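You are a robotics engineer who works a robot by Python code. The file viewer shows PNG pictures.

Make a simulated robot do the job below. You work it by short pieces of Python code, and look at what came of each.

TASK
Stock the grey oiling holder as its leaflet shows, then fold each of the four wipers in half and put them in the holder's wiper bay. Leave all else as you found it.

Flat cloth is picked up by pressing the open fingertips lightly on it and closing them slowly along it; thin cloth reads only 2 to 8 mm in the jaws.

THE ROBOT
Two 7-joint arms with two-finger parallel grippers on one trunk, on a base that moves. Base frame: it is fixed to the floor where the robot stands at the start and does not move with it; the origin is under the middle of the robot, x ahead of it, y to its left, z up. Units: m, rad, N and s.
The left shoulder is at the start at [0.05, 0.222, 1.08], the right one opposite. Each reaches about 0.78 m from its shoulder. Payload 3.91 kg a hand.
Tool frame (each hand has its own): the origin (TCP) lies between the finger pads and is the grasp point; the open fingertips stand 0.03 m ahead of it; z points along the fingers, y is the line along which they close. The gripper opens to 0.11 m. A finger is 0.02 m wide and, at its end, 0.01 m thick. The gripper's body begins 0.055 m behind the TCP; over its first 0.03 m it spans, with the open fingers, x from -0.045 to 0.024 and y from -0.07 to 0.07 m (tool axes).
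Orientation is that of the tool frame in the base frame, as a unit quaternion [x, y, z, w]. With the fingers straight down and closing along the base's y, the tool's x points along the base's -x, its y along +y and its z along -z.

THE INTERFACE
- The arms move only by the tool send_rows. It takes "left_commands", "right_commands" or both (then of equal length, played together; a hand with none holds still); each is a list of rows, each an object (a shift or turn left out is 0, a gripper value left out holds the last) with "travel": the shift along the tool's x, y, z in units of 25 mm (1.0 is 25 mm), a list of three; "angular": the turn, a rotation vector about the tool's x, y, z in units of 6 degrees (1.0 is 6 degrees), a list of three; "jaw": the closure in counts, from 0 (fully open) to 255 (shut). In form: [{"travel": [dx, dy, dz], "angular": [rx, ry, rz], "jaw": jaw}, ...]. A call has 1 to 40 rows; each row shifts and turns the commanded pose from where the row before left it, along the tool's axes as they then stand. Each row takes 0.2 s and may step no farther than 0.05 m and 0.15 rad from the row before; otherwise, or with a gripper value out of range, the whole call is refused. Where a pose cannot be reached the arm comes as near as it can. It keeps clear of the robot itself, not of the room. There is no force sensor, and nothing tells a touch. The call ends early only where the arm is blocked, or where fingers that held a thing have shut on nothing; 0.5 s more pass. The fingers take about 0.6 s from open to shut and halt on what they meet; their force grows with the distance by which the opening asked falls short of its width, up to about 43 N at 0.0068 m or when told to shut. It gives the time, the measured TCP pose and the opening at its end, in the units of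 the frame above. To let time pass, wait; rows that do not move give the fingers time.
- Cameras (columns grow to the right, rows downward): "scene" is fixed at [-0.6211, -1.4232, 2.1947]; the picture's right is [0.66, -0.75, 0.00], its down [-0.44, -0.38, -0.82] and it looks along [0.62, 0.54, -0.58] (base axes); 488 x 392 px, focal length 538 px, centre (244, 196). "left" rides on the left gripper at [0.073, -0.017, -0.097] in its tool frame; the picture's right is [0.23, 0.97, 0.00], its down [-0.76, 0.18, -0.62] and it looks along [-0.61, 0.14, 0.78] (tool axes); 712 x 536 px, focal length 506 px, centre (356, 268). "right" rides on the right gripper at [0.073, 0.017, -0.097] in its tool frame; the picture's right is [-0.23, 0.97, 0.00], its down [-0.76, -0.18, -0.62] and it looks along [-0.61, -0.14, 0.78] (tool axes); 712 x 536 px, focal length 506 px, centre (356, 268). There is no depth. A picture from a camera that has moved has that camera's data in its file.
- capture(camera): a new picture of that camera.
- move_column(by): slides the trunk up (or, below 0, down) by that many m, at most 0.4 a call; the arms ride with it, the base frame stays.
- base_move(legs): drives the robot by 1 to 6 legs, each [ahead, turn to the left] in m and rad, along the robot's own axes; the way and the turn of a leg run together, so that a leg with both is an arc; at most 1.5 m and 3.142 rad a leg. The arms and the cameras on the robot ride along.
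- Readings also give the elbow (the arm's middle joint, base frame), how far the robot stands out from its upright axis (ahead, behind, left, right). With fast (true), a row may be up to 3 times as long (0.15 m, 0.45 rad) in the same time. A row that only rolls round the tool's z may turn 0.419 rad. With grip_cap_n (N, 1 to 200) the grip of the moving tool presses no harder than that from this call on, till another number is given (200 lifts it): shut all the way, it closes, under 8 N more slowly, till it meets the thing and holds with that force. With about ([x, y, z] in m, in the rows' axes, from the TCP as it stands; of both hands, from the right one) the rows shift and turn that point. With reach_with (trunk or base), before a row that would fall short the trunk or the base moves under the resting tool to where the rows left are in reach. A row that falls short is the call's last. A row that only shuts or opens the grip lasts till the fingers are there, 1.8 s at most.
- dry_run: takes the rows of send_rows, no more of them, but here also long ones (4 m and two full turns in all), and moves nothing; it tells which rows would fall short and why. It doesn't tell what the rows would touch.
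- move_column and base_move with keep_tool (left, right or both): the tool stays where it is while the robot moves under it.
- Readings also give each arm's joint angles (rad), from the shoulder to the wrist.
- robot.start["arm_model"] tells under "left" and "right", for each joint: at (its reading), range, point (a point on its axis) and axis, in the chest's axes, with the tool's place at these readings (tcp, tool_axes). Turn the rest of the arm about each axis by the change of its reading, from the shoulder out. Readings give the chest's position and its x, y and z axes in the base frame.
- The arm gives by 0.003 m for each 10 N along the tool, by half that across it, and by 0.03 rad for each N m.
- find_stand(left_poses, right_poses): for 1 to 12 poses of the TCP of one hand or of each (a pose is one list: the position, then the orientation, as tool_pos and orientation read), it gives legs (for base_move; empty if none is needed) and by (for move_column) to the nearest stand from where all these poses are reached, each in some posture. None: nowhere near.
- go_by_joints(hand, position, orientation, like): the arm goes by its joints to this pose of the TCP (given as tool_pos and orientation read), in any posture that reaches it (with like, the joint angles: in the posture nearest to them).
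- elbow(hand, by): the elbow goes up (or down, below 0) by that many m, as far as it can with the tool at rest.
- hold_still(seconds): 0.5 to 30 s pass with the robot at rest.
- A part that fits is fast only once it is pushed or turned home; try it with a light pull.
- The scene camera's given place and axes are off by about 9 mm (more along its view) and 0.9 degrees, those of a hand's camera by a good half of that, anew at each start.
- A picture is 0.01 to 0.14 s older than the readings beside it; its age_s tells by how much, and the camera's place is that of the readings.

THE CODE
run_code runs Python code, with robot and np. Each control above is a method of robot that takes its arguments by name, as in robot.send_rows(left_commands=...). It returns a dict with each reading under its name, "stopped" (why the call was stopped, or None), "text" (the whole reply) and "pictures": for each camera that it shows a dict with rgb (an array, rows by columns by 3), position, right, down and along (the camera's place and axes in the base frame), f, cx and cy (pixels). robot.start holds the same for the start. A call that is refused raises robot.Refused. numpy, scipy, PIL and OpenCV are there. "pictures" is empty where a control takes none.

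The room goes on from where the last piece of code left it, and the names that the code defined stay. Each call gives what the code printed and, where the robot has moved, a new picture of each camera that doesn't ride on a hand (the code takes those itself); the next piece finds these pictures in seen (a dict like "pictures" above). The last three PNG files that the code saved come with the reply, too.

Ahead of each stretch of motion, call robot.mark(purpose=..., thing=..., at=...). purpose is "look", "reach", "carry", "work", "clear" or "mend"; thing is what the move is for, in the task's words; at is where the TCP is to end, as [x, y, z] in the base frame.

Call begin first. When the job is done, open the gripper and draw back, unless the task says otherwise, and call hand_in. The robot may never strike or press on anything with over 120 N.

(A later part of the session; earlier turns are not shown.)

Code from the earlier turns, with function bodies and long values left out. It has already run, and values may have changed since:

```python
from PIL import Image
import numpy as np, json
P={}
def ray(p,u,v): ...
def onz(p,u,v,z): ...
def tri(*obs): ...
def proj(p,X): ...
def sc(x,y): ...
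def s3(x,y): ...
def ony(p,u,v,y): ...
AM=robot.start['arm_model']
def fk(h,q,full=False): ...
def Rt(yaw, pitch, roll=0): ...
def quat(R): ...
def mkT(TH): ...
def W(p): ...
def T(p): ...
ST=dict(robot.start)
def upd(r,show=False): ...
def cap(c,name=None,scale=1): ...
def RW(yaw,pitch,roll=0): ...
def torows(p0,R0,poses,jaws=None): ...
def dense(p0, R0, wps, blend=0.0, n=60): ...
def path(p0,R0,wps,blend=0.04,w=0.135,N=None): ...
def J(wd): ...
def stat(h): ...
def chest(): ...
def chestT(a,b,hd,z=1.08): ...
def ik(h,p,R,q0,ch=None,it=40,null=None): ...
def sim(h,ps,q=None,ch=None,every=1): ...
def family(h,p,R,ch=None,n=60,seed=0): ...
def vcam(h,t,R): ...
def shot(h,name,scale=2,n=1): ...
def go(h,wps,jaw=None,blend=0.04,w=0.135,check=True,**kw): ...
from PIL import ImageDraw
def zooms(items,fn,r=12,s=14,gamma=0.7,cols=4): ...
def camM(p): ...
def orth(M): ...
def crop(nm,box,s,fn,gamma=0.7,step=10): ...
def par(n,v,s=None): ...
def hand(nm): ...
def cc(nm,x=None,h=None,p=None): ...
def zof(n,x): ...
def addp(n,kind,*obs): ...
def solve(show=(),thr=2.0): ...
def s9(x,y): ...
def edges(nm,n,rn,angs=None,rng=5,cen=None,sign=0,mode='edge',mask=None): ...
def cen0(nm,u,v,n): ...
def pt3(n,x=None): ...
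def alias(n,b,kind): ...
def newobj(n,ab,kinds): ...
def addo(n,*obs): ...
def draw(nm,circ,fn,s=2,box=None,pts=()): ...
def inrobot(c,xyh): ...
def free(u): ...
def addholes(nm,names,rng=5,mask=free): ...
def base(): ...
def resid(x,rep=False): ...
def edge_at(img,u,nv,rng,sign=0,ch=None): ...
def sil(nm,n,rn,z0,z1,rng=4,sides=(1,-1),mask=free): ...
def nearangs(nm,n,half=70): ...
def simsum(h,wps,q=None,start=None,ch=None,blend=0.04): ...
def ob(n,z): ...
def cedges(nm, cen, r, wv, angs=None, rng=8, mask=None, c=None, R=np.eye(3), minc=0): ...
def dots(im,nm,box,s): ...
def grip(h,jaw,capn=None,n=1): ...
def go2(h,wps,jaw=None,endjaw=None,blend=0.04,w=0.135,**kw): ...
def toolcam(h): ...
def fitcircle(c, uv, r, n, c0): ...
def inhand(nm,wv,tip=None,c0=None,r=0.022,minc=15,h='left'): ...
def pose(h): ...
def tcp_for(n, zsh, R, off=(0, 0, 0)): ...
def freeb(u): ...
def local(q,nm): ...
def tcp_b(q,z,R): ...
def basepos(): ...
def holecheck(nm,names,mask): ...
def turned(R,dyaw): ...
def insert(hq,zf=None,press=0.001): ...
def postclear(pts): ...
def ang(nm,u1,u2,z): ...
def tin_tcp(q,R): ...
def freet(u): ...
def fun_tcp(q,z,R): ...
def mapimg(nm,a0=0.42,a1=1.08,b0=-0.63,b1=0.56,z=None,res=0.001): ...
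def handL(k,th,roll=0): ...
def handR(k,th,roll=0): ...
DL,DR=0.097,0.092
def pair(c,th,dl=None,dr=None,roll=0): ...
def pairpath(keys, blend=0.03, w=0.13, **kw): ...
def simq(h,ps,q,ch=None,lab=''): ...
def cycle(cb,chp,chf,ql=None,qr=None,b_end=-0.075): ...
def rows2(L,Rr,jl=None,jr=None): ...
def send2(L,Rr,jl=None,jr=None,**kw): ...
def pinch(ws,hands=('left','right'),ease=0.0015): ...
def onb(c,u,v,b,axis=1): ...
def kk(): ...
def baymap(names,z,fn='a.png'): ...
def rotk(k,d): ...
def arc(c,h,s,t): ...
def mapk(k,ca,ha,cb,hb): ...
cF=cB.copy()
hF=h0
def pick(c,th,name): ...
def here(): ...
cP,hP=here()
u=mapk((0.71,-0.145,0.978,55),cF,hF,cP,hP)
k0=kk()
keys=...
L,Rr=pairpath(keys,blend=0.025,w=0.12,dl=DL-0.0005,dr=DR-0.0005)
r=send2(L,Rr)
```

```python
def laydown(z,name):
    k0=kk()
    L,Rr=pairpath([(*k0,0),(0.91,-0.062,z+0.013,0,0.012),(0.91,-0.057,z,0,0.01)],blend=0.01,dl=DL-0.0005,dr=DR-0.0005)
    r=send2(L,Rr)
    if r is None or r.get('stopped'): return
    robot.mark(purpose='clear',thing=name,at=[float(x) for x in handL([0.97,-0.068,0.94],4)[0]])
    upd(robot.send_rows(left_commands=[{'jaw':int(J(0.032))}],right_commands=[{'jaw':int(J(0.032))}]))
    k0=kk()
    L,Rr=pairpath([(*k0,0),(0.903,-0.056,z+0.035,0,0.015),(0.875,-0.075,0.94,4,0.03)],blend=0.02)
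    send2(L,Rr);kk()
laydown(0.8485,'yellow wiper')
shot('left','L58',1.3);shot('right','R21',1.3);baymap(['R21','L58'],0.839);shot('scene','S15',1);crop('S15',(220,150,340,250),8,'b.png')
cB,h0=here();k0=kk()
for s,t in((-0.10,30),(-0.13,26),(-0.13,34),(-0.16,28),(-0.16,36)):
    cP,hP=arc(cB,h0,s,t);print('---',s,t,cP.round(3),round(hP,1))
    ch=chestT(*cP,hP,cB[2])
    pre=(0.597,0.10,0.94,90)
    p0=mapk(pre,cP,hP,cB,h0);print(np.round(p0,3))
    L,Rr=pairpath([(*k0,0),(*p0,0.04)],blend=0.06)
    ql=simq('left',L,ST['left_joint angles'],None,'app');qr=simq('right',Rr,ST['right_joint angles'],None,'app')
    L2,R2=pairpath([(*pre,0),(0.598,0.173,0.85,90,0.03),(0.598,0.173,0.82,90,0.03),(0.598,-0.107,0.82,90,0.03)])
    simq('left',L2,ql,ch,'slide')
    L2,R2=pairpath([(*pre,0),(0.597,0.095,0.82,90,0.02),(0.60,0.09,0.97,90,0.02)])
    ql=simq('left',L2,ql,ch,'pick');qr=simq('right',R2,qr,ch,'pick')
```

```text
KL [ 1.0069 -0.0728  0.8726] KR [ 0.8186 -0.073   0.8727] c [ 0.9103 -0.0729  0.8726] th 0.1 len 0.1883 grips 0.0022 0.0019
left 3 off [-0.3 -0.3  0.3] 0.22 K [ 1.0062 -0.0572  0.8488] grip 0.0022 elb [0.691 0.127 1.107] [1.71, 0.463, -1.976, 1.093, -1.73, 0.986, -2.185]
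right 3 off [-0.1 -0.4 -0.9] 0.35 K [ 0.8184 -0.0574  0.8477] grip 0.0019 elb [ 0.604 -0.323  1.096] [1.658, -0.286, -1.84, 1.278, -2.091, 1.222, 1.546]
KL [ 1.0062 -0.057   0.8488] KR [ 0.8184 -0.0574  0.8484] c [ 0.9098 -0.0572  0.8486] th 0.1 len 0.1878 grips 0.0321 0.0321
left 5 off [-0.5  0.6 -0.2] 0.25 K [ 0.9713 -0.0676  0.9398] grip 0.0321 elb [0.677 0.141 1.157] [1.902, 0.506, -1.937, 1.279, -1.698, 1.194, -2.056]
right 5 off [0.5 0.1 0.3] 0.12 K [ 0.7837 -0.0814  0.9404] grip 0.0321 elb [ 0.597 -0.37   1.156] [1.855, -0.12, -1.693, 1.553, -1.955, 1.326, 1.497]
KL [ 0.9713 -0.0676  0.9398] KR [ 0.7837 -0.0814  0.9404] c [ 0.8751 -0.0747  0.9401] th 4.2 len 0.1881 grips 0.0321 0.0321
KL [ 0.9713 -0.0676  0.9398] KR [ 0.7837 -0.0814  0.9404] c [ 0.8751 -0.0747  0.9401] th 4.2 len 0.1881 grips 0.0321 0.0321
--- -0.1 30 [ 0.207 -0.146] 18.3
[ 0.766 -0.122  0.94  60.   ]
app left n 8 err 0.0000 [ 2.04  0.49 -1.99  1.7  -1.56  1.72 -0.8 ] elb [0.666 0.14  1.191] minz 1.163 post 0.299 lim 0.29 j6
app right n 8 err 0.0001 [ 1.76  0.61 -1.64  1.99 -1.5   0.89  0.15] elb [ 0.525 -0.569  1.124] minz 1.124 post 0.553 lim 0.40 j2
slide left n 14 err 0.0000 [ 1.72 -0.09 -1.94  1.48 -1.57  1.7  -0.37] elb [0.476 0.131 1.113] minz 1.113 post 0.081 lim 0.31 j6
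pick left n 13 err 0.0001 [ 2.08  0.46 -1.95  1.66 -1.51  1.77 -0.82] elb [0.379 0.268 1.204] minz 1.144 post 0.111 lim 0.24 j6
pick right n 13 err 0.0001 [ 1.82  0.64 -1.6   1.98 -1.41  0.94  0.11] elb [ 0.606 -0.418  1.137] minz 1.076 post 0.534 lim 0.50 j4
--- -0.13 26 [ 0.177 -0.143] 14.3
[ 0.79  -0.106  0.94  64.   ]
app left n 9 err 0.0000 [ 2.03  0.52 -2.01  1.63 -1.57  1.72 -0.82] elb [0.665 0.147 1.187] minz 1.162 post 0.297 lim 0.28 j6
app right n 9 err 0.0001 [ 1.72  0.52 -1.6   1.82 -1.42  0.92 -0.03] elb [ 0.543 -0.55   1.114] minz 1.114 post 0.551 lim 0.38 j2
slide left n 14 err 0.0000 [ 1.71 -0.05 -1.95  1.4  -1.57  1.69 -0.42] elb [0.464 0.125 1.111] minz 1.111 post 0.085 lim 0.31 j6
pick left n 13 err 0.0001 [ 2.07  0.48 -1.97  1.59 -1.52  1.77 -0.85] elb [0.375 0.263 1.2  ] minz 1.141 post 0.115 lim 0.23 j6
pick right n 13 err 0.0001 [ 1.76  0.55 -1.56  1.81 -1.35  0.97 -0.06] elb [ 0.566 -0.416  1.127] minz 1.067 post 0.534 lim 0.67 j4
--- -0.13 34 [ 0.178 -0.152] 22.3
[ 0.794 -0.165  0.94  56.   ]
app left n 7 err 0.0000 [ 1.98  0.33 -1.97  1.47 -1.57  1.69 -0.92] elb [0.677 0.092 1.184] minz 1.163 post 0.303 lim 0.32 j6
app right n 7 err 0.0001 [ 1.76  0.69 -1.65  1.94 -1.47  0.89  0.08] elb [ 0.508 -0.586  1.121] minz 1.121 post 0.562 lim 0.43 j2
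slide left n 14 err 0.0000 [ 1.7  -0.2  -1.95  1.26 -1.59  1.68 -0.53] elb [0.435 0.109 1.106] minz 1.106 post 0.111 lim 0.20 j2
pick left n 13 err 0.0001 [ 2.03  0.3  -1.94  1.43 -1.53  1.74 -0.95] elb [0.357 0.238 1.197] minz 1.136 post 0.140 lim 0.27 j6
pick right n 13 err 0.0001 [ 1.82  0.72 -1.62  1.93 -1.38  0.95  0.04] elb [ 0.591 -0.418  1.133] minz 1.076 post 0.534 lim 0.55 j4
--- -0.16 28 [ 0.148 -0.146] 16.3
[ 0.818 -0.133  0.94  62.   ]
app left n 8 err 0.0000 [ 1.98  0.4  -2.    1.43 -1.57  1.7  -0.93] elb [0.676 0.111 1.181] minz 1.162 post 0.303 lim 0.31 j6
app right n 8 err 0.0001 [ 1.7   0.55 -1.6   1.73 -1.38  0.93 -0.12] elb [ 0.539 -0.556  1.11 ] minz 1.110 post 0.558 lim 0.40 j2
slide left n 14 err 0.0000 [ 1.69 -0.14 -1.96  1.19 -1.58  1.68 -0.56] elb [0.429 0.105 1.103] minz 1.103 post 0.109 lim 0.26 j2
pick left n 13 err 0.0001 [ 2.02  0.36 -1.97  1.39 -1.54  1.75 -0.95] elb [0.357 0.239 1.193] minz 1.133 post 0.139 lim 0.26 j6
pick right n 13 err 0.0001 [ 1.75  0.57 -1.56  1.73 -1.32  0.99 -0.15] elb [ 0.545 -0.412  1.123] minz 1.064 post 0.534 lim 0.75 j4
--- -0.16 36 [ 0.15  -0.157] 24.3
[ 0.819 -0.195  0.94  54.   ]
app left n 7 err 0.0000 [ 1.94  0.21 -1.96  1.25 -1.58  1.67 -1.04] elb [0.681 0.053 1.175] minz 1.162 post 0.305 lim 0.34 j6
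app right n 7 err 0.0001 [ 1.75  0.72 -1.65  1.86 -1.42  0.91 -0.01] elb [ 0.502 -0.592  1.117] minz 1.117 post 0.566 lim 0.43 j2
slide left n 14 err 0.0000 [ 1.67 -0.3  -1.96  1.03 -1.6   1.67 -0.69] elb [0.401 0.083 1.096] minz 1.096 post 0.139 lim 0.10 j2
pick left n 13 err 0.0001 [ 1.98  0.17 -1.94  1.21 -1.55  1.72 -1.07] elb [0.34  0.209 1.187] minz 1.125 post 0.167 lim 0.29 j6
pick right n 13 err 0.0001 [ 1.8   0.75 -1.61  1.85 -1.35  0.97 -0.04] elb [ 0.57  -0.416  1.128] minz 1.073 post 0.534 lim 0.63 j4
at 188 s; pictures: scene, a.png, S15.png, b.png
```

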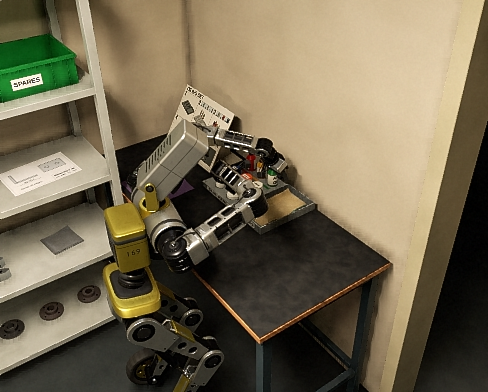

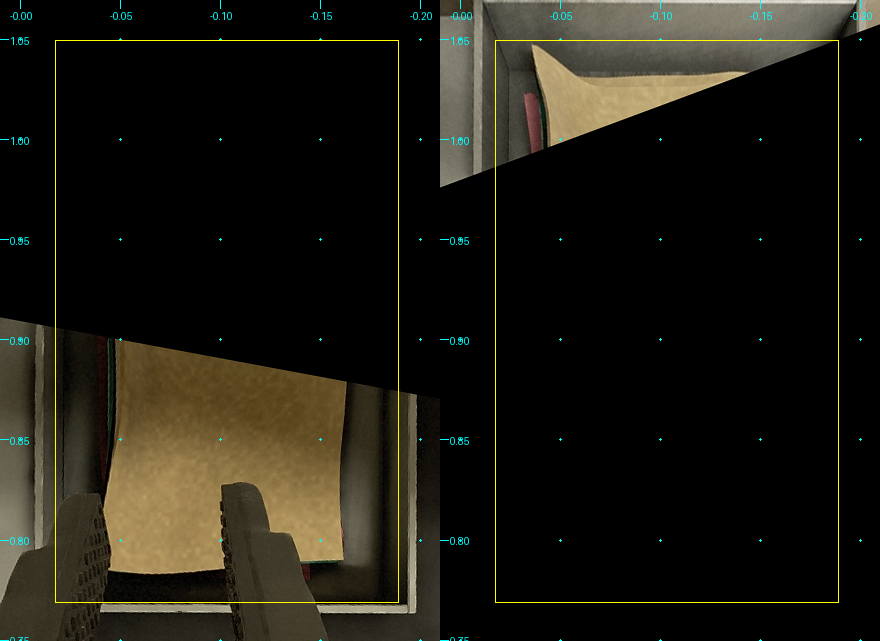

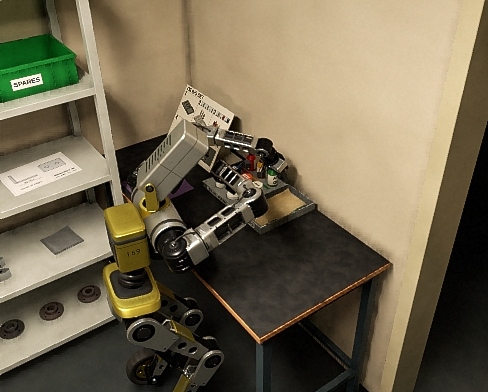

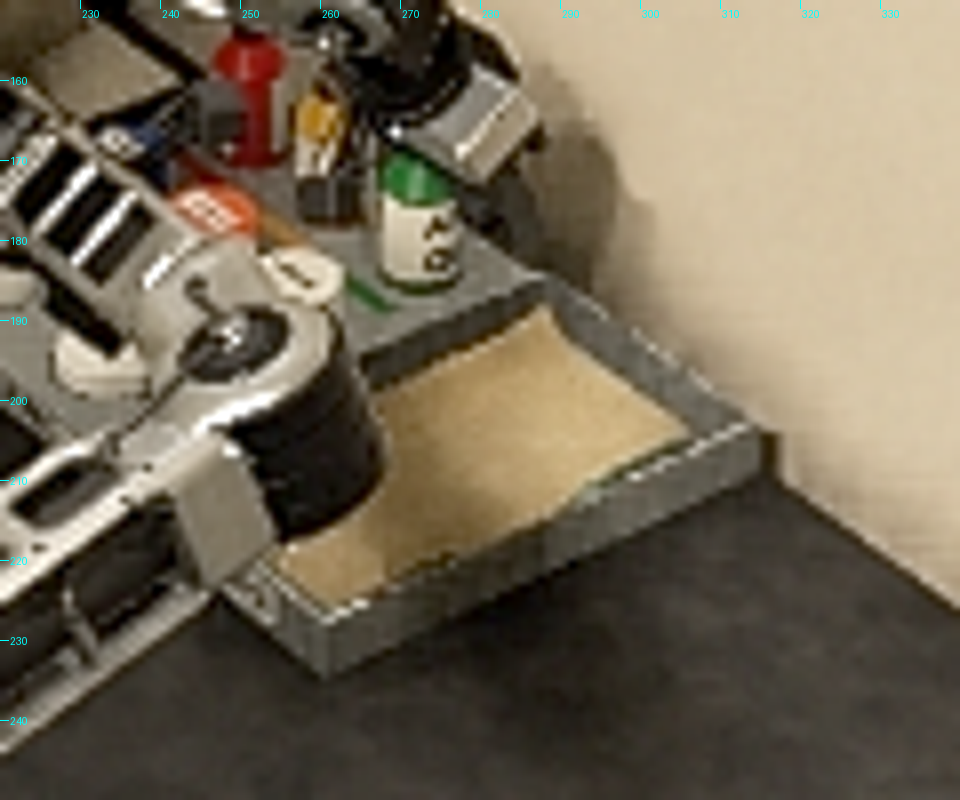

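```python
def ev(h,ps,q,ch):
    pc=9;em=0;rg=np.array(AM[h]['range']);lm=9;lj=0;j4=9
    for p_,R_ in ps:
        q,e,pts=ik(h,p_,R_,q,ch);pc=min(pc,postclear(pts));em=max(em,e);m=np.minimum(q-rg[:,0],rg[:,1]-q);j4=min(j4,q[3])
        if m.min()<lm: lm=m.min();lj=m.argmin()+1
    return q,em,pc,lm,lj,j4
cp=(0.599,0.371)
Lp,Rp=pairpath([(*cp,0.92,90,0),(*cp,0.82,90,0.05),(cp[0]-0.005,cp[1]-0.01,0.96,90,0.05)])
res=[]
for hd in (20,26,32,38,44):
  for a in (0.12,0.15,0.18,0.21,0.24):
    for b in (-0.20,-0.17,-0.14,-0.11,-0.08,-0.05):
        ch=chestT(a,b,hd,cB[2])
        ql,el,pl,ll,jl,j4l=ev('left',Lp,np.array([1.9,0.4,-1.95,1.0,-1.57,1.6,-0.9]),ch)
        if el>1e-3: continue
        qr,er,pr,lr,jr,j4r=ev('right',Rp,np.array([1.7,0.0,-1.6,1.0,-1.5,0.9,0.2]),ch)
        if er>1e-3: continue
        res.append((pl,hd,a,b,ll,jl,j4l,lr,jr,j4r))
res.sort(reverse=True)
for r_ in res[:25]: print(np.round(r_,3))
```

```text
[ 0.099 38.     0.24  -0.2    0.335  4.     0.37   0.34   2.     1.013]
[ 0.097 32.     0.21  -0.2    0.313  4.     0.348  0.149  2.     0.687]
[ 0.082 32.     0.24  -0.2    0.524  3.     0.743  0.16   2.     0.816]
[ 0.078 38.     0.24  -0.17   0.543  3.     0.686  0.454  2.     1.215]
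[ 0.077 32.     0.15  -0.11   0.101  4.     0.136  0.544  2.     1.132]
[ 0.076 44.     0.21  -0.11   0.321  2.     0.402  0.73   3.     1.591]
[ 0.076 44.     0.24  -0.14   0.478  2.     0.596  0.704  2.     1.514]
[ 0.076 38.     0.18  -0.11   0.293  4.     0.328  0.704  2.     1.384]
[ 0.076 32.     0.21  -0.17   0.533  3.     0.671  0.303  2.     0.961]
[ 0.075 26.     0.18  -0.17   0.524  3.     0.643  0.073  2.     0.566]
[ 0.074 38.     0.21  -0.14   0.537  4.     0.572  0.583  2.     1.313]
[ 0.074 26.     0.15  -0.14   0.453  4.     0.488  0.214  2.     0.705]
[ 0.073 32.     0.18  -0.14   0.503  4.     0.538  0.429  2.     1.062]
[ 0.064 38.     0.15  -0.05   0.149  4.     0.184  0.799  3.     1.561]
[ 0.063 32.     0.24  -0.17   0.504  3.     0.925  0.294  2.     1.058]
[ 0.061 26.     0.21  -0.17   0.491  3.     0.909  0.115  2.     0.749]
[ 0.061 44.     0.18  -0.05   0.193  2.     0.376  0.694  4.     1.765]
[ 0.059 38.     0.24  -0.14   0.526  3.     0.87   0.555  2.     1.386]
[ 0.057 44.     0.24  -0.11   0.518  2.     0.791  0.705  3.     1.655]
[ 0.057 26.     0.12  -0.08   0.442  4.     0.476  0.468  2.     1.001]
[ 0.057 32.     0.21  -0.14   0.515  3.     0.853  0.424  2.     1.165]
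[ 0.056 26.     0.18  -0.14   0.505  3.     0.827  0.249  2.     0.872]
[ 0.056 44.     0.21  -0.08   0.383  2.     0.648  0.715  3.     1.721]
[ 0.055 20.     0.12  -0.11   0.498  6.     0.649  0.078  2.     0.464]
[ 0.055 32.     0.15  -0.08   0.491  6.     0.549  0.655  2.     1.294]
at 188 s; pictures: none, as the robot has not moved
```

```python
cp=(0.599,0.371)
k0=kk()
uF=(0.76,-0.125,0.965,45)
L,Rr=pairpath([(*k0,0),(*uF,0.04)],blend=0.06)
qlF=simq('left',L,ST['left_joint angles'],None,'app');qrF=simq('right',Rr,ST['right_joint angles'],None,'app')
out=[]
for s in (-0.08,-0.10,-0.11,-0.12,-0.13,-0.14):
  for t in (40,43,46,49,52):
    cP,hP=arc(cB,h0,s,t);ch=chestT(*cP,hP,cB[2])
    uP=mapk(uF,cB,h0,cP,hP)
    Lp,Rp=pairpath([(*uP,0),(*cp,0.89,90,0.05),(*cp,0.82,90,0.05),(*cp,0.88,90,0.05),(cp[0]-0.008,cp[1]-0.03,0.965,90,0.05)])
    ql,el,pl,ll,jl,j4l=ev('left',Lp,qlF,ch);qr,er,pr,lr,jr,j4r=ev('right',Rp,qrF,ch)
    print(s,t,cP.round(3),round(hP,1),'uP',np.round(uP,2),'L err %.4f post %.3f lim %.2f j%d j4 %.2f | R err %.4f lim %.2f j%d'%(el,pl,ll,jl,j4l,er,lr,jr))
```

```text
KL [ 0.9713 -0.0676  0.9398] KR [ 0.7837 -0.0814  0.9404] c [ 0.8751 -0.0747  0.9401] th 4.2 len 0.1881 grips 0.0321 0.0321
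app left n 6 err 0.0000 [ 2.08  0.49 -1.96  1.7  -1.59  1.66 -1.05] elb [0.66  0.141 1.202] minz 1.166 post 0.298 lim 0.35 j6
app right n 6 err 0.0001 [ 1.86  0.57 -1.61  2.15 -1.72  1.    0.71] elb [ 0.527 -0.558  1.15 ] minz 1.150 post 0.553 lim 0.37 j4
-0.08 40 [ 0.228 -0.151] 28.3 uP [ 0.57  0.15  0.96 85.  ] L err 0.0001 post 0.049 lim 0.40 j6 j4 1.05 | R err 0.0002 lim 0.28 j2
-0.08 43 [ 0.229 -0.153] 31.3 uP [ 0.55  0.17  0.96 88.  ] L err 0.0001 post 0.056 lim 0.41 j6 j4 0.95 | R err 0.0001 lim 0.35 j2
-0.08 46 [ 0.23  -0.155] 34.3 uP [ 0.53  0.18  0.96 91.  ] L err 0.0001 post 0.064 lim 0.42 j6 j4 0.85 | R err 0.0001 lim 0.43 j2
-0.08 49 [ 0.23  -0.157] 37.3 uP [ 0.52  0.2   0.96 94.  ] L err 0.0002 post 0.073 lim 0.42 j6 j4 0.72 | R err 0.0001 lim 0.50 j2
-0.08 52 [ 0.231 -0.159] 40.3 uP [ 0.5   0.21  0.96 97.  ] L err 0.0002 post 0.080 lim 0.43 j6 j4 0.55 | R err 0.0001 lim 0.52 j4
-0.1 40 [ 0.209 -0.154] 28.3 uP [ 0.55  0.15  0.96 85.  ] L err 0.0002 post 0.058 lim 0.40 j6 j4 0.91 | R err 0.0001 lim 0.27 j2
-0.1 43 [ 0.21  -0.157] 31.3 uP [ 0.53  0.16  0.96 88.  ] L err 0.0001 post 0.066 lim 0.41 j6 j4 0.78 | R err 0.0002 lim 0.34 j2
-0.1 46 [ 0.21  -0.159] 34.3 uP [ 0.52  0.18  0.96 91.  ] L err 0.0002 post 0.075 lim 0.41 j6 j4 0.64 | R err 0.0001 lim 0.42 j2
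-0.1 49 [ 0.211 -0.161] 37.3 uP [ 0.5   0.19  0.96 94.  ] L err 0.0002 post 0.084 lim 0.38 j4 j4 0.42 | R err 0.0001 lim 0.49 j2
-0.1 52 [ 0.212 -0.164] 40.3 uP [ 0.48  0.2   0.96 97.  ] L err 0.0059 post 0.088 lim 0.10 j4 j4 0.14 | R err 0.0001 lim 0.51 j4
-0.11 40 [ 0.199 -0.155] 28.3 uP [ 0.54  0.15  0.96 85.  ] L err 0.0001 post 0.063 lim 0.40 j6 j4 0.82 | R err 0.0001 lim 0.26 j2
-0.11 43 [ 0.2   -0.158] 31.3 uP [ 0.52  0.16  0.96 88.  ] L err 0.0002 post 0.072 lim 0.41 j6 j4 0.68 | R err 0.0001 lim 0.34 j2
-0.11 46 [ 0.201 -0.161] 34.3 uP [ 0.51  0.18  0.96 91.  ] L err 0.0002 post 0.082 lim 0.41 j6 j4 0.49 | R err 0.0002 lim 0.41 j2
-0.11 49 [ 0.202 -0.164] 37.3 uP [ 0.49  0.19  0.96 94.  ] L err 0.0027 post 0.088 lim 0.10 j4 j4 0.14 | R err 0.0001 lim 0.49 j2
-0.11 52 [ 0.203 -0.166] 40.3 uP [ 0.47  0.2   0.96 97.  ] L err 0.0176 post 0.092 lim 0.10 j4 j4 0.14 | R err 0.0001 lim 0.51 j4
-0.12 40 [ 0.19  -0.157] 28.3 uP [ 0.53  0.15  0.96 85.  ] L err 0.0002 post 0.068 lim 0.40 j6 j4 0.73 | R err 0.0002 lim 0.25 j2
-0.12 43 [ 0.19 -0.16] 31.3 uP [ 0.51  0.16  0.96 88.  ] L err 0.0002 post 0.078 lim 0.41 j6 j4 0.56 | R err 0.0001 lim 0.33 j2
-0.12 46 [ 0.191 -0.163] 34.3 uP [ 0.5   0.17  0.96 91.  ] L err 0.0002 post 0.088 lim 0.18 j4 j4 0.22 | R err 0.0002 lim 0.41 j2
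-0.12 49 [ 0.192 -0.166] 37.3 uP [ 0.48  0.19  0.96 94.  ] L err 0.0117 post 0.092 lim 0.10 j4 j4 0.14 | R err 0.0001 lim 0.48 j2
-0.12 52 [ 0.194 -0.169] 40.3 uP [ 0.46  0.2   0.96 97.  ] L err 0.0242 post 0.096 lim 0.03 j4 j4 0.06 | R err 0.0001 lim 0.51 j4
-0.13 40 [ 0.18  -0.158] 28.3 uP [ 0.52  0.14  0.96 85.  ] L err 0.0002 post 0.074 lim 0.40 j6 j4 0.61 | R err 0.0002 lim 0.24 j2
-0.13 43 [ 0.181 -0.162] 31.3 uP [ 0.5   0.16  0.96 88.  ] L err 0.0002 post 0.085 lim 0.34 j4 j4 0.37 | R err 0.0001 lim 0.32 j2
-0.13 46 [ 0.182 -0.165] 34.3 uP [ 0.49  0.17  0.96 91.  ] L err 0.0081 post 0.092 lim 0.10 j4 j4 0.14 | R err 0.0001 lim 0.40 j2
-0.13 49 [ 0.183 -0.168] 37.3 uP [ 0.47  0.18  0.96 94.  ] L err 0.0509 post 0.096 lim 0.03 j4 j4 0.06 | R err 0.0002 lim 0.47 j2
-0.13 52 [ 0.184 -0.171] 40.3 uP [ 0.45  0.2   0.96 97.  ] L err 0.0321 post 0.100 lim 0.03 j4 j4 0.06 | R err 0.0001 lim 0.52 j4
-0.14 40 [ 0.17 -0.16] 28.3 uP [ 0.51  0.14  0.96 85.  ] L err 0.0002 post 0.081 lim 0.41 j6 j4 0.46 | R err 0.0002 lim 0.22 j2
-0.14 43 [ 0.171 -0.163] 31.3 uP [ 0.49  0.16  0.96 88.  ] L err 0.0042 post 0.092 lim 0.10 j4 j4 0.14 | R err 0.0002 lim 0.30 j2
-0.14 46 [ 0.172 -0.167] 34.3 uP [ 0.48  0.17  0.96 91.  ] L err 0.0196 post 0.093 lim 0.03 j4 j4 0.06 | R err 0.0001 lim 0.39 j2
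-0.14 49 [ 0.174 -0.17 ] 37.3 uP [ 0.46  0.18  0.96 94.  ] L err 0.0385 post 0.100 lim 0.03 j4 j4 0.06 | R err 0.0001 lim 0.47 j2
-0.14 52 [ 0.175 -0.173] 40.3 uP [ 0.44  0.19  0.96 97.  ] L err 0.0405 post 0.104 lim 0.03 j4 j4 0.06 | R err 0.0001 lim 0.52 j4
at 188 s; pictures: none, as the robot has not moved
```

```python
ims=[]
for nm in ('L54','L49','L55'):
    c=cc(nm);a=255*(P[nm]['rgb']/255.)**0.7;im=Image.fromarray(a.astype(np.uint8)).resize((1424,1072),Image.BICUBIC);d=ImageDraw.Draw(im)
    for (a_,b_),col in(((0.435,0.388),(255,0,0)),((0.40,0.388),(0,255,0))):
        pts=[tuple(2*proj(c,W([a_,b_,z]))) for z in np.linspace(0.55,0.95,21)]
        for p in pts: d.ellipse([p[0]-2,p[1]-2,p[0]+2,p[1]+2],fill=col)
    ims.append(im.crop((724,200,1424,900)))
out=Image.new('RGB',(1400,700));out.paste(ims[0],(0,0));out.paste(ims[2],(700,0));out.save('a.png')
cP,hP=arc(cB,h0,-0.11,45);ch=chestT(*cP,hP,cB[2]);uP=mapk(uF,cB,h0,cP,hP)
Lp,Rp=pairpath([(*uP,0),(*cp,0.89,90,0.04),(*cp,0.82,90,0.04),(*cp,0.88,90,0.04),(cp[0]-0.008,cp[1]-0.03,0.965,90,0.04)])
q=qlF
for p_,R_ in Lp:
    q,e,pts=ik('left',p_,R_,q,ch);x=pts[3]
    print(np.round(q,2),'elb',x.round(3),'gap elb %.3f all %.3f'%(np.hypot(max(x[0]-0.435,0),max(0.388-x[1],0)),postclear(pts)),'wrist',pts[5].round(3))
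```

```text
[ 2.04  0.5  -1.99  1.6  -1.64  1.61 -1.14] elb [0.256 0.293 1.191] gap elb 0.095 all 0.095 wrist [0.525 0.199 1.148]
[ 1.99  0.49 -2.01  1.48 -1.67  1.56 -1.23] elb [0.261 0.295 1.18 ] gap elb 0.093 all 0.093 wrist [0.54  0.232 1.136]
[ 1.94  0.47 -2.02  1.33 -1.7   1.5  -1.34] elb [0.27  0.294 1.167] gap elb 0.094 all 0.094 wrist [0.554 0.265 1.124]
[ 1.88  0.44 -2.03  1.16 -1.71  1.44 -1.45] elb [0.283 0.291 1.153] gap elb 0.097 all 0.094 wrist [0.568 0.297 1.111]
[ 1.81  0.38 -2.03  0.95 -1.7   1.39 -1.58] elb [0.3   0.284 1.136] gap elb 0.104 all 0.082 wrist [0.583 0.33  1.099]
[ 1.72  0.29 -2.02  0.68 -1.68  1.33 -1.73] elb [0.323 0.269 1.111] gap elb 0.119 all 0.078 wrist [0.596 0.359 1.081]
[ 1.64  0.25 -2.02  0.58 -1.69  1.27 -1.75] elb [0.333 0.262 1.088] gap elb 0.126 all 0.080 wrist [0.599 0.366 1.045]
[ 1.65  0.26 -2.02  0.58 -1.69  1.28 -1.76] elb [0.332 0.262 1.091] gap elb 0.126 all 0.080 wrist [0.599 0.366 1.052]
[ 1.73  0.28 -2.01  0.65 -1.68  1.34 -1.75] elb [0.326 0.266 1.114] gap elb 0.122 all 0.079 wrist [0.597 0.361 1.089]
[ 1.81  0.31 -2.01  0.74 -1.67  1.41 -1.72] elb [0.317 0.269 1.136] gap elb 0.119 all 0.082 wrist [0.594 0.349 1.125]
[ 1.88  0.32 -1.99  0.79 -1.66  1.47 -1.71] elb [0.31  0.269 1.156] gap elb 0.119 all 0.087 wrist [0.591 0.336 1.16 ]
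at 188 s; pictures: a.png
```

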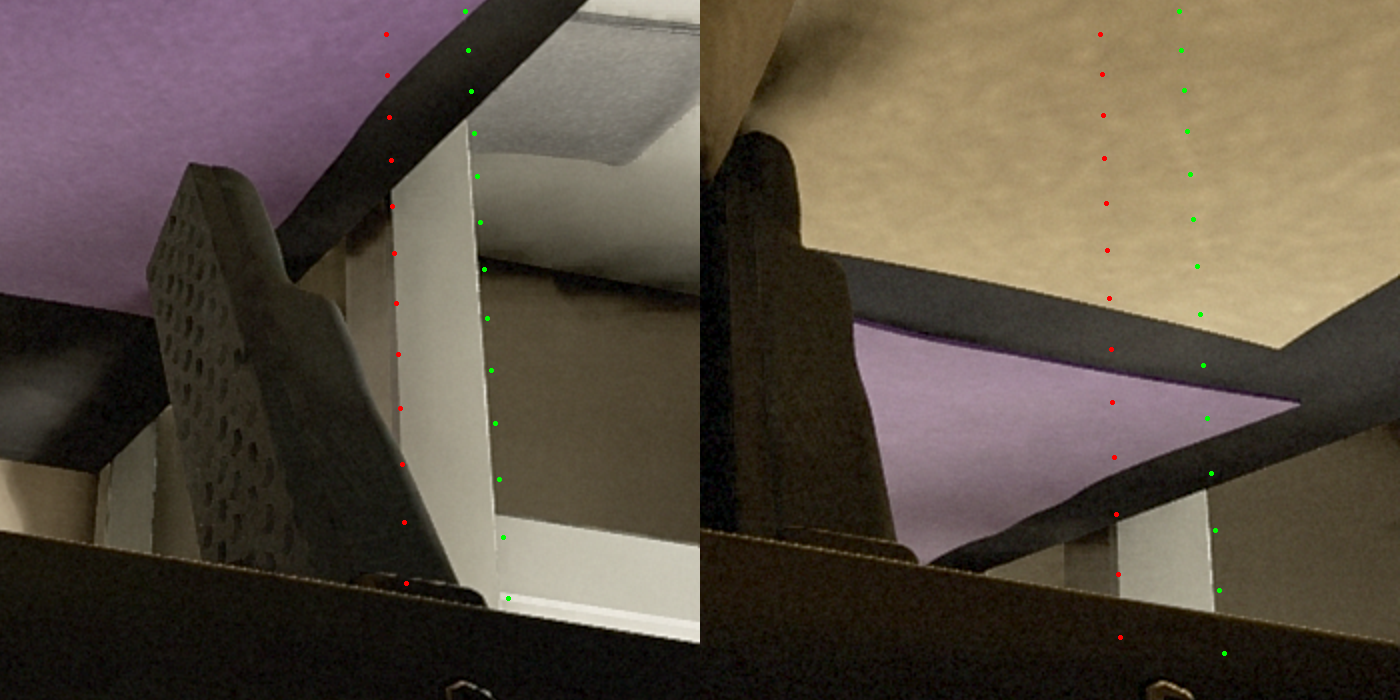

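```python
robot.mark(purpose='reach',thing='purple wiper',at=[float(x) for x in handL([0.599,0.468,0.82],90)[0]])
cF2,hF2=cB.copy(),h0
L,Rr=pairpath([(*kk(),0),(*uF,0.04)],blend=0.06)
r=send2(L,Rr,J(0.05),J(0.05))
if r is not None and not r.get('stopped'):
    upd(robot.base_move(legs=[[-0.11,float(np.radians(45))]]));base();k0=kk();stat('left')
    L,Rr=pairpath([(*k0,0),(*cp,0.885,90,0.035)])
    ql=simq('left',L,ST['left_joint angles'],None,'app');qr=simq('right',Rr,ST['right_joint angles'],None,'app')
    L2,R2=pairpath([(*cp,0.885,90,0),(*cp,0.818,90,0.02),(*cp,0.88,90,0.02),(cp[0]-0.008,cp[1]-0.03,0.965,90,0.03)])
    print(ev('left',L2,ql,None)[1:],ev('right',R2,qr,None)[1:])
    print(robot.dry_run(**rows2(L+L2,Rr+R2))['text'][:800])
    shot('left','L59',1.3,2);shot('scene','S16',2)
```

```text
KL [ 0.9713 -0.0676  0.9398] KR [ 0.7837 -0.0814  0.9404] c [ 0.8751 -0.0747  0.9401] th 4.2 len 0.1881 grips 0.0321 0.0321
left 6 off [ 0.1  0.  -0.3] 0.35 K [ 0.8287 -0.0564  0.9647] grip 0.0502 elb [0.66  0.141 1.204] [2.091, 0.49, -1.974, 1.709, -1.59, 1.649, -1.038]
right 6 off [-0.5  0.7  0.2] 0.48 K [ 0.6946 -0.1891  0.9653] grip 0.05 elb [ 0.528 -0.56   1.145] [1.84, 0.571, -1.597, 2.149, -1.73, 1.002, 0.705]
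base [ 0.1992 -0.1591  1.0764] 31.8
KL [0.5206 0.2606 0.9656] KR [0.5155 0.0729 0.9651] c [0.518  0.1642 0.9653] th 88.4 len 0.1878 grips 0.0502 0.05
left T [0.5204 0.2539 0.9964] z-axis [ 0.0137  0.4993 -0.8663] x-axis [-0.0209 -0.866  -0.4995] grip 0.0502 elbow [0.2621 0.288  1.204 ] q [2.091, 0.492, -1.972, 1.707, -1.588, 1.649, -1.044] chest [ 0.1992 -0.1591  1.0764]
app left n 7 err 0.0001 [ 1.72  0.32 -2.03  0.66 -1.67  1.32 -1.74] elb [0.328 0.272 1.111] minz 1.111 post 0.075 lim 0.40 j6
app right n 7 err 0.0001 [ 1.58 -0.04 -1.63  1.02 -1.58  0.86  0.06] elb [ 0.593 -0.137  1.077] minz 1.077 post 0.288 lim 0.36 j2
(np.float64(4.160413830953304e-05), np.float64(0.07454792163158137), np.float64(0.5185270354610618), np.int64(3), np.float64(0.6450820429637198)) (np.float64(3.8368123159688823e-05), np.float64(0.28813526511596266), np.float64(0.34670247038684976), np.int64(2), np.float64(0.9972752604036743))
every row is in reach
at 192 s; pictures: scene, L59.png, S16.png
```

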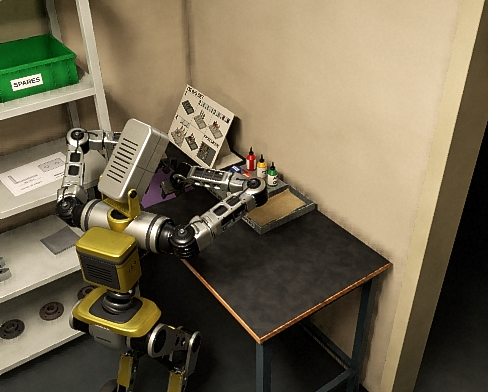

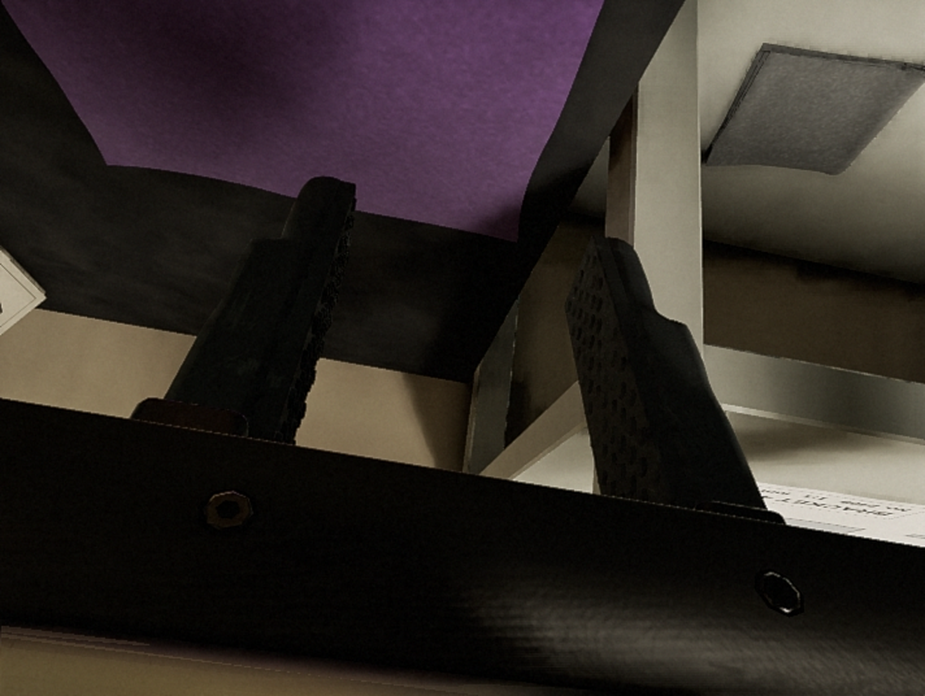

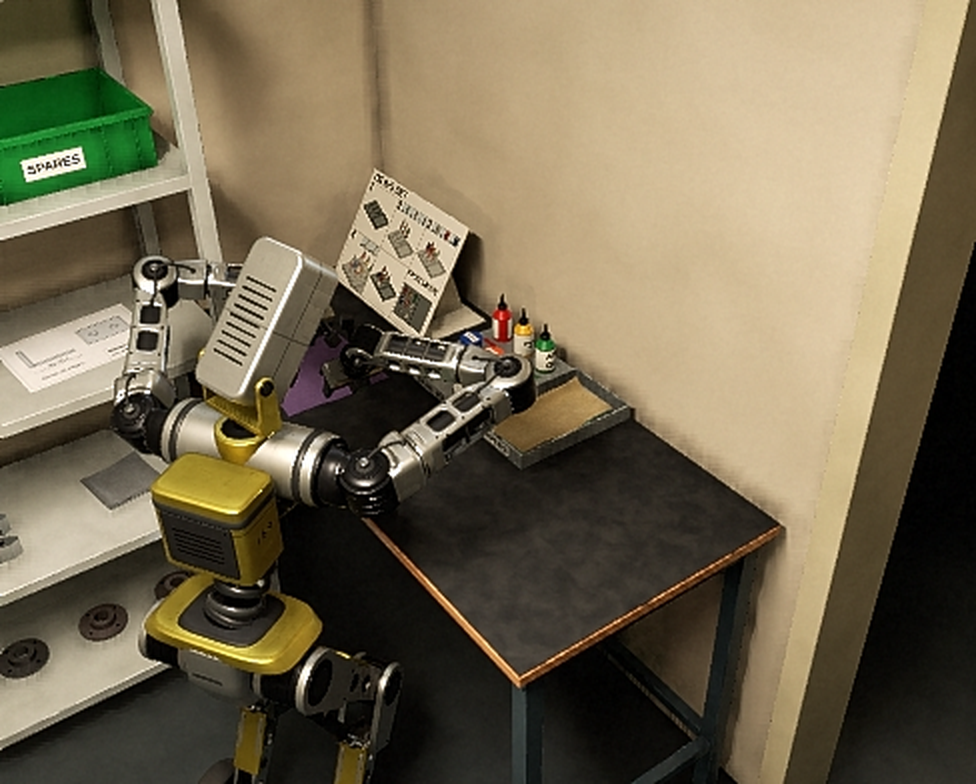

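```python
shot('right','R22',1.3,2)
ims=[mapimg(n,a0=0.42,a1=0.80,b0=0.15,b1=0.56,z=0.8204,res=0.0007) for n in('L59','R22')]
out=Image.new('RGB',(ims[0].width*2,ims[0].height));out.paste(ims[0],(0,0));out.paste(ims[1],(ims[0].width,0));out.save('a.png')
```

```text
at 192 s; pictures: R22.png, a.png
```

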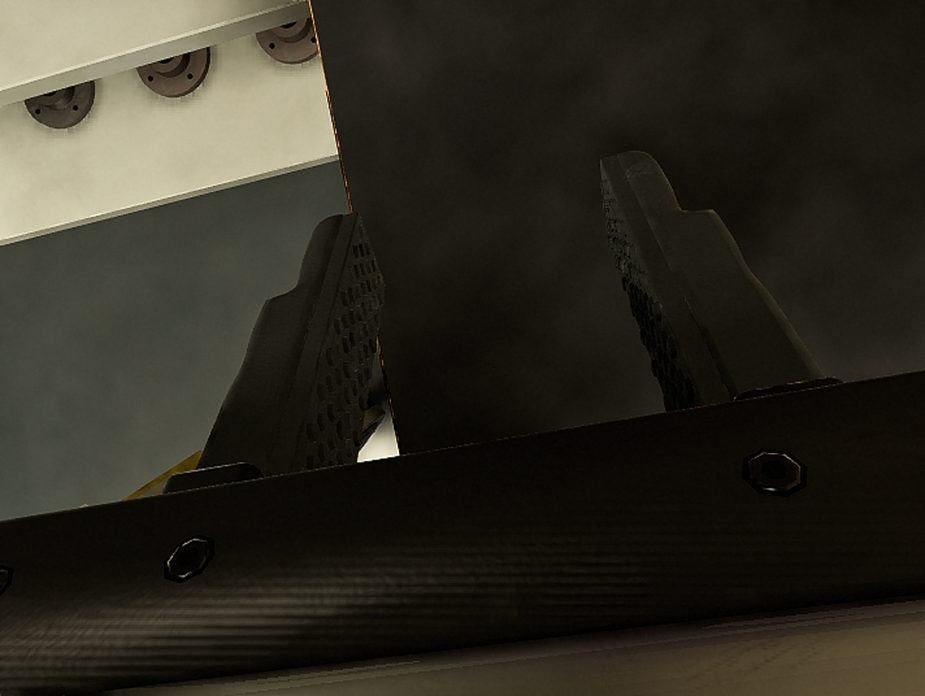

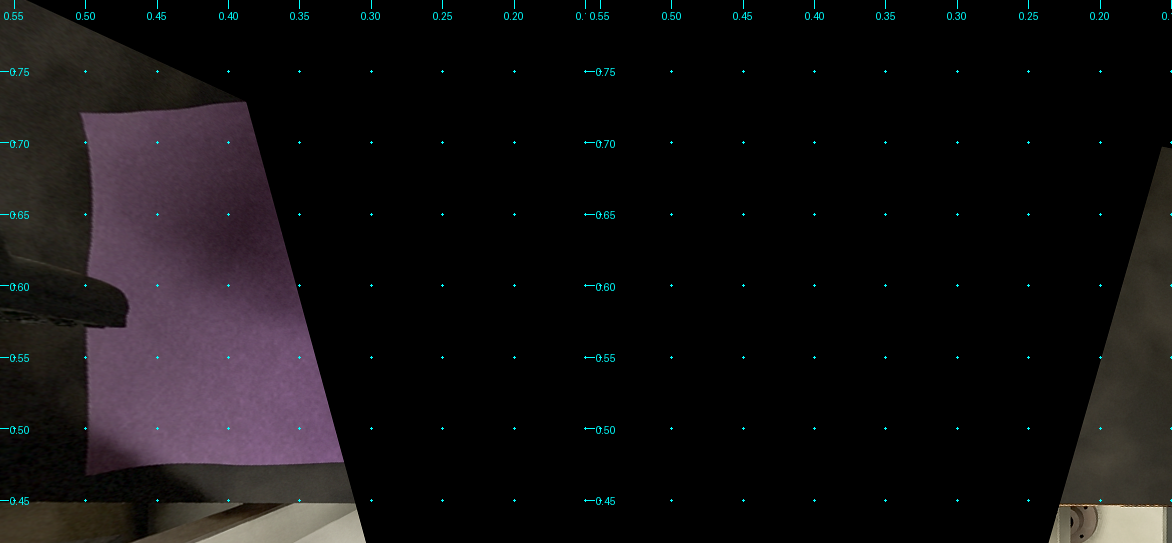

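```python
cp=(0.598,0.372);th=90.2
k0=kk()
L2,R2=pairpath([(*k0,0),(0.592,0.31,0.925,th,0.033),(*cp,0.872,th,0.026),(*cp,0.835,th,0.02),(*cp,0.8178,th,0.007)],blend=0.02)
print(ev('left',L2,ST['left_joint angles'],None)[1:],ev('right',R2,ST['right_joint angles'],None)[1:])
r=send2(L2,R2,J(0.05),J(0.05));k1=kk()
if r is not None and not r.get('stopped') and 0.8195<k1[2]<0.825:
    robot.mark(purpose='work',thing='purple wiper',at=[float(x) for x in pose('left')[0]])
    pinch([0.044,0.037,0.030,0.023,0.016,0.0],ease=0.001)
    print(ST.get('stopped'))
    if ST['left_grip_width']>0.006 or ST['right_grip_width']>0.006:
        upd(robot.send_rows(left_commands=[{'jaw':255}],right_commands=[{'jaw':255}]))
    kk()
shot('left','L60',1.3);shot('right','R23',1.3);shot('scene','S17',2)
```

```text
KL [0.5206 0.2606 0.9656] KR [0.5155 0.0729 0.9651] c [0.518  0.1642 0.9653] th 88.4 len 0.1878 grips 0.0502 0.05
(np.float64(9.992907053133943e-05), np.float64(0.07369209143841335), np.float64(0.3927714927345072), np.int64(6), np.float64(0.6215085534074115)) (np.float64(9.987085260550068e-05), np.float64(0.2871811756353812), np.float64(0.3332426793173773), np.int64(2), np.float64(0.9676805516748563))
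left 13 off [-0.6 -0.5  4.3] 0.35 K [0.5971 0.4687 0.8221] grip 0.0502 elb [0.334 0.269 1.075] [1.595, 0.298, -2.028, 0.611, -1.721, 1.225, -1.7]
right 13 off [-0.5 -0.3  3.4] 0.37 K [0.5979 0.2799 0.8213] grip 0.05 elb [ 0.587 -0.134  1.039] [1.449, -0.063, -1.656, 0.972, -1.655, 0.768, 0.038]
KL [0.5971 0.4687 0.8221] KR [0.5979 0.2799 0.8213] c [0.5975 0.3718 0.8217] th 90.2 len 0.1888 grips 0.0502 0.05
left K [0.5976 0.469  0.822 ] grip 0.0022
right K [0.5975 0.2803 0.8213] grip 0.0019
None
KL [0.5976 0.469  0.822 ] KR [0.5975 0.2803 0.8213] c [0.5975 0.3722 0.8217] th 89.9 len 0.1887 grips 0.0022 0.0019
at 198 s; pictures: scene, L60.png, R23.png, S17.png
```

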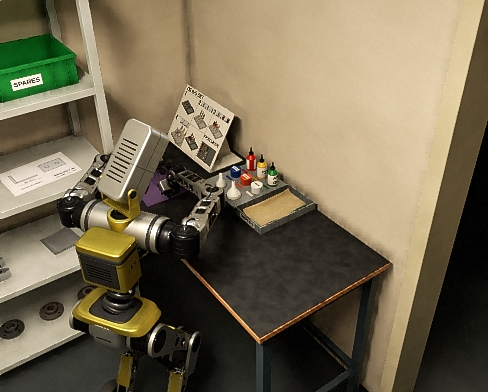

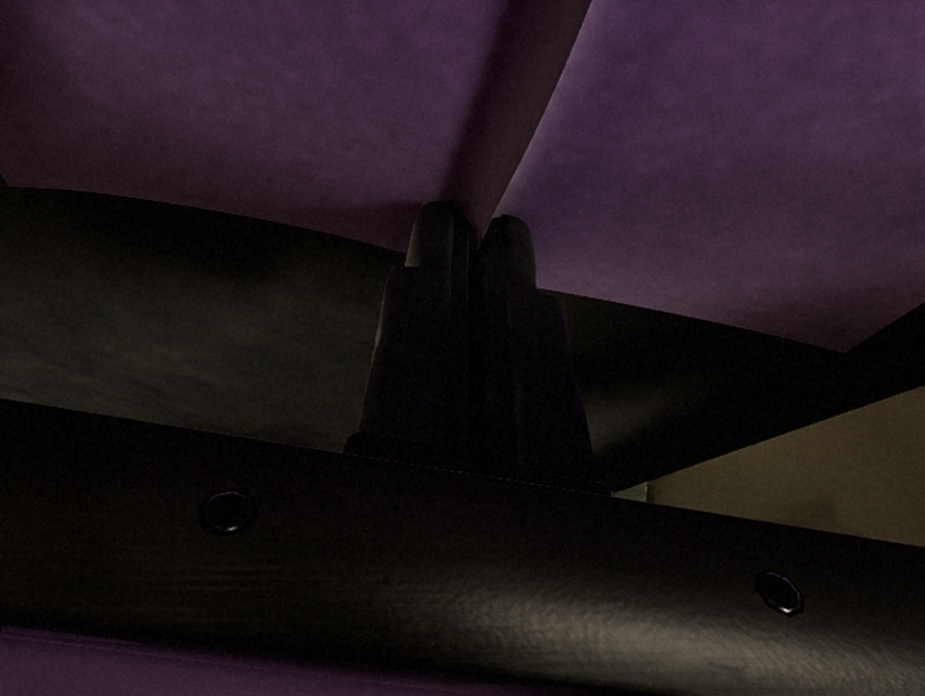

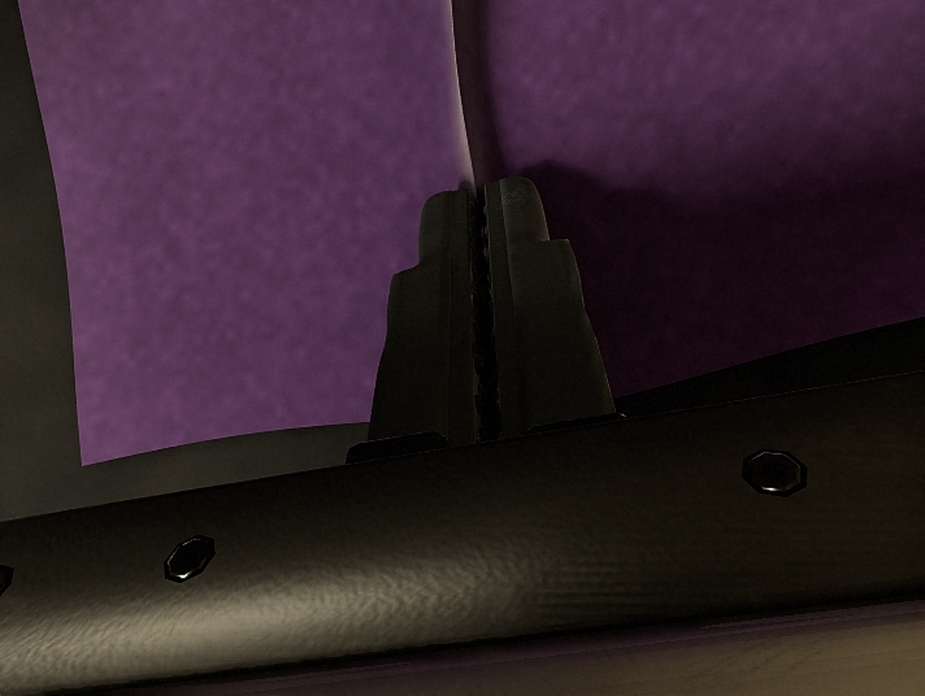

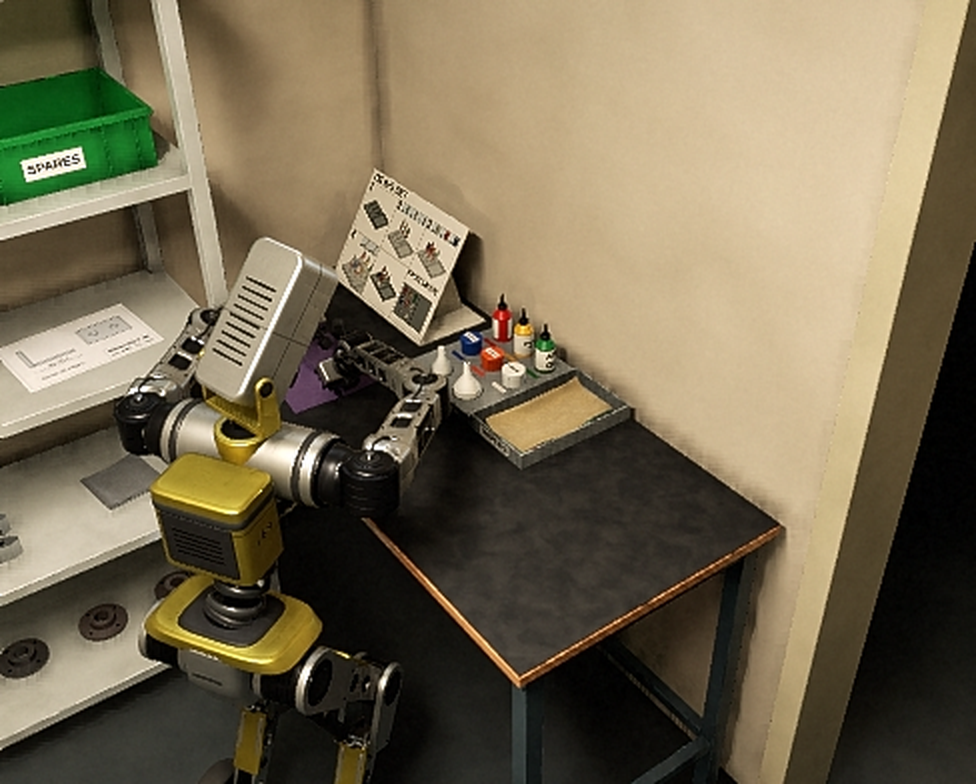

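```python
cP,hP=here();k0=kk()
cF3,hF3=arc(cP,hP,0.113,-43.0);print(cF3,hF3)
u=mapk((0.715,-0.16,0.98,50),cF3,hF3,cP,hP);print(np.round(u,3))
keys=[(*k0,0),(k0[0],k0[1],0.86,k0[3],0.016),(k0[0]-0.002,k0[1]-0.008,0.955,k0[3],0.026),(0.58,0.27,0.98,91,0.03),(*u,0.032)]
L,Rr=pairpath(keys,blend=0.03,w=0.12)
print(ev('left',L,ST['left_joint angles'],None),ev('right',Rr,ST['right_joint angles'],None))
robot.mark(purpose='carry',thing='purple wiper',at=[float(x) for x in handL([1.007,-0.057,0.854],0)[0]])
r=send2(L,Rr);kk()
if r is not None and not r.get('stopped') and min(ST['left_grip_width'],ST['right_grip_width'])>0.0012:
    upd(robot.base_move(legs=[[0.113,float(np.radians(-43.0))]]));base();kk()
shot('left','L61',1.3);shot('right','R24',1.3);shot('scene','S18',2)
```

```text
KL [0.5976 0.469  0.822 ] KR [0.5975 0.2803 0.8213] c [0.5975 0.3722 0.8217] th 89.9 len 0.1887 grips 0.0022 0.0019
[ 0.3071 -0.1401] -11.199229035831376
[ 0.51   0.104  0.98  93.   ]
(array([ 2.1043,  0.402 , -1.8831,  1.7716, -1.4853,  1.7629, -0.8265]), np.float64(0.00016570069514243522), np.float64(0.07352821657876438), np.float64(0.24427842092126428), np.int64(6), np.float64(0.634761359935745)) (array([ 1.8256,  0.7868, -1.5004,  2.2978, -1.5885,  1.0486,  0.5356]), np.float64(3.125284106683688e-05), np.float64(0.28622855510034795), np.float64(0.2154701445376368), np.int64(4), np.float64(0.9852835441046266))
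left 15 off [-1.3  2.  -0.7] 0.65 K [0.5039 0.2024 0.9792] grip 0.0022 elb [0.277 0.269 1.218] [2.126, 0.408, -1.909, 1.777, -1.466, 1.737, -0.838]
right 15 off [ 0.1  0.8 -1.3] 0.42 K [0.5154 0.0126 0.9787] grip 0.0019 elb [ 0.645 -0.374  1.14 ] [1.854, 0.784, -1.531, 2.297, -1.583, 1.035, 0.539]
KL [0.5039 0.2024 0.9792] KR [0.5154 0.0126 0.9787] c [0.5098 0.105  0.9789] th 93.5 len 0.1901 grips 0.0022 0.0019
base [ 0.3076 -0.1412  1.0763] -12.5
KL [ 0.7793 -0.0969  0.979 ] KR [ 0.6536 -0.2392  0.9783] c [ 0.7148 -0.1699  0.9786] th 48.5 len 0.1899 grips 0.0022 0.0019
at 205 s; pictures: scene, L61.png, R24.png, S18.png
```

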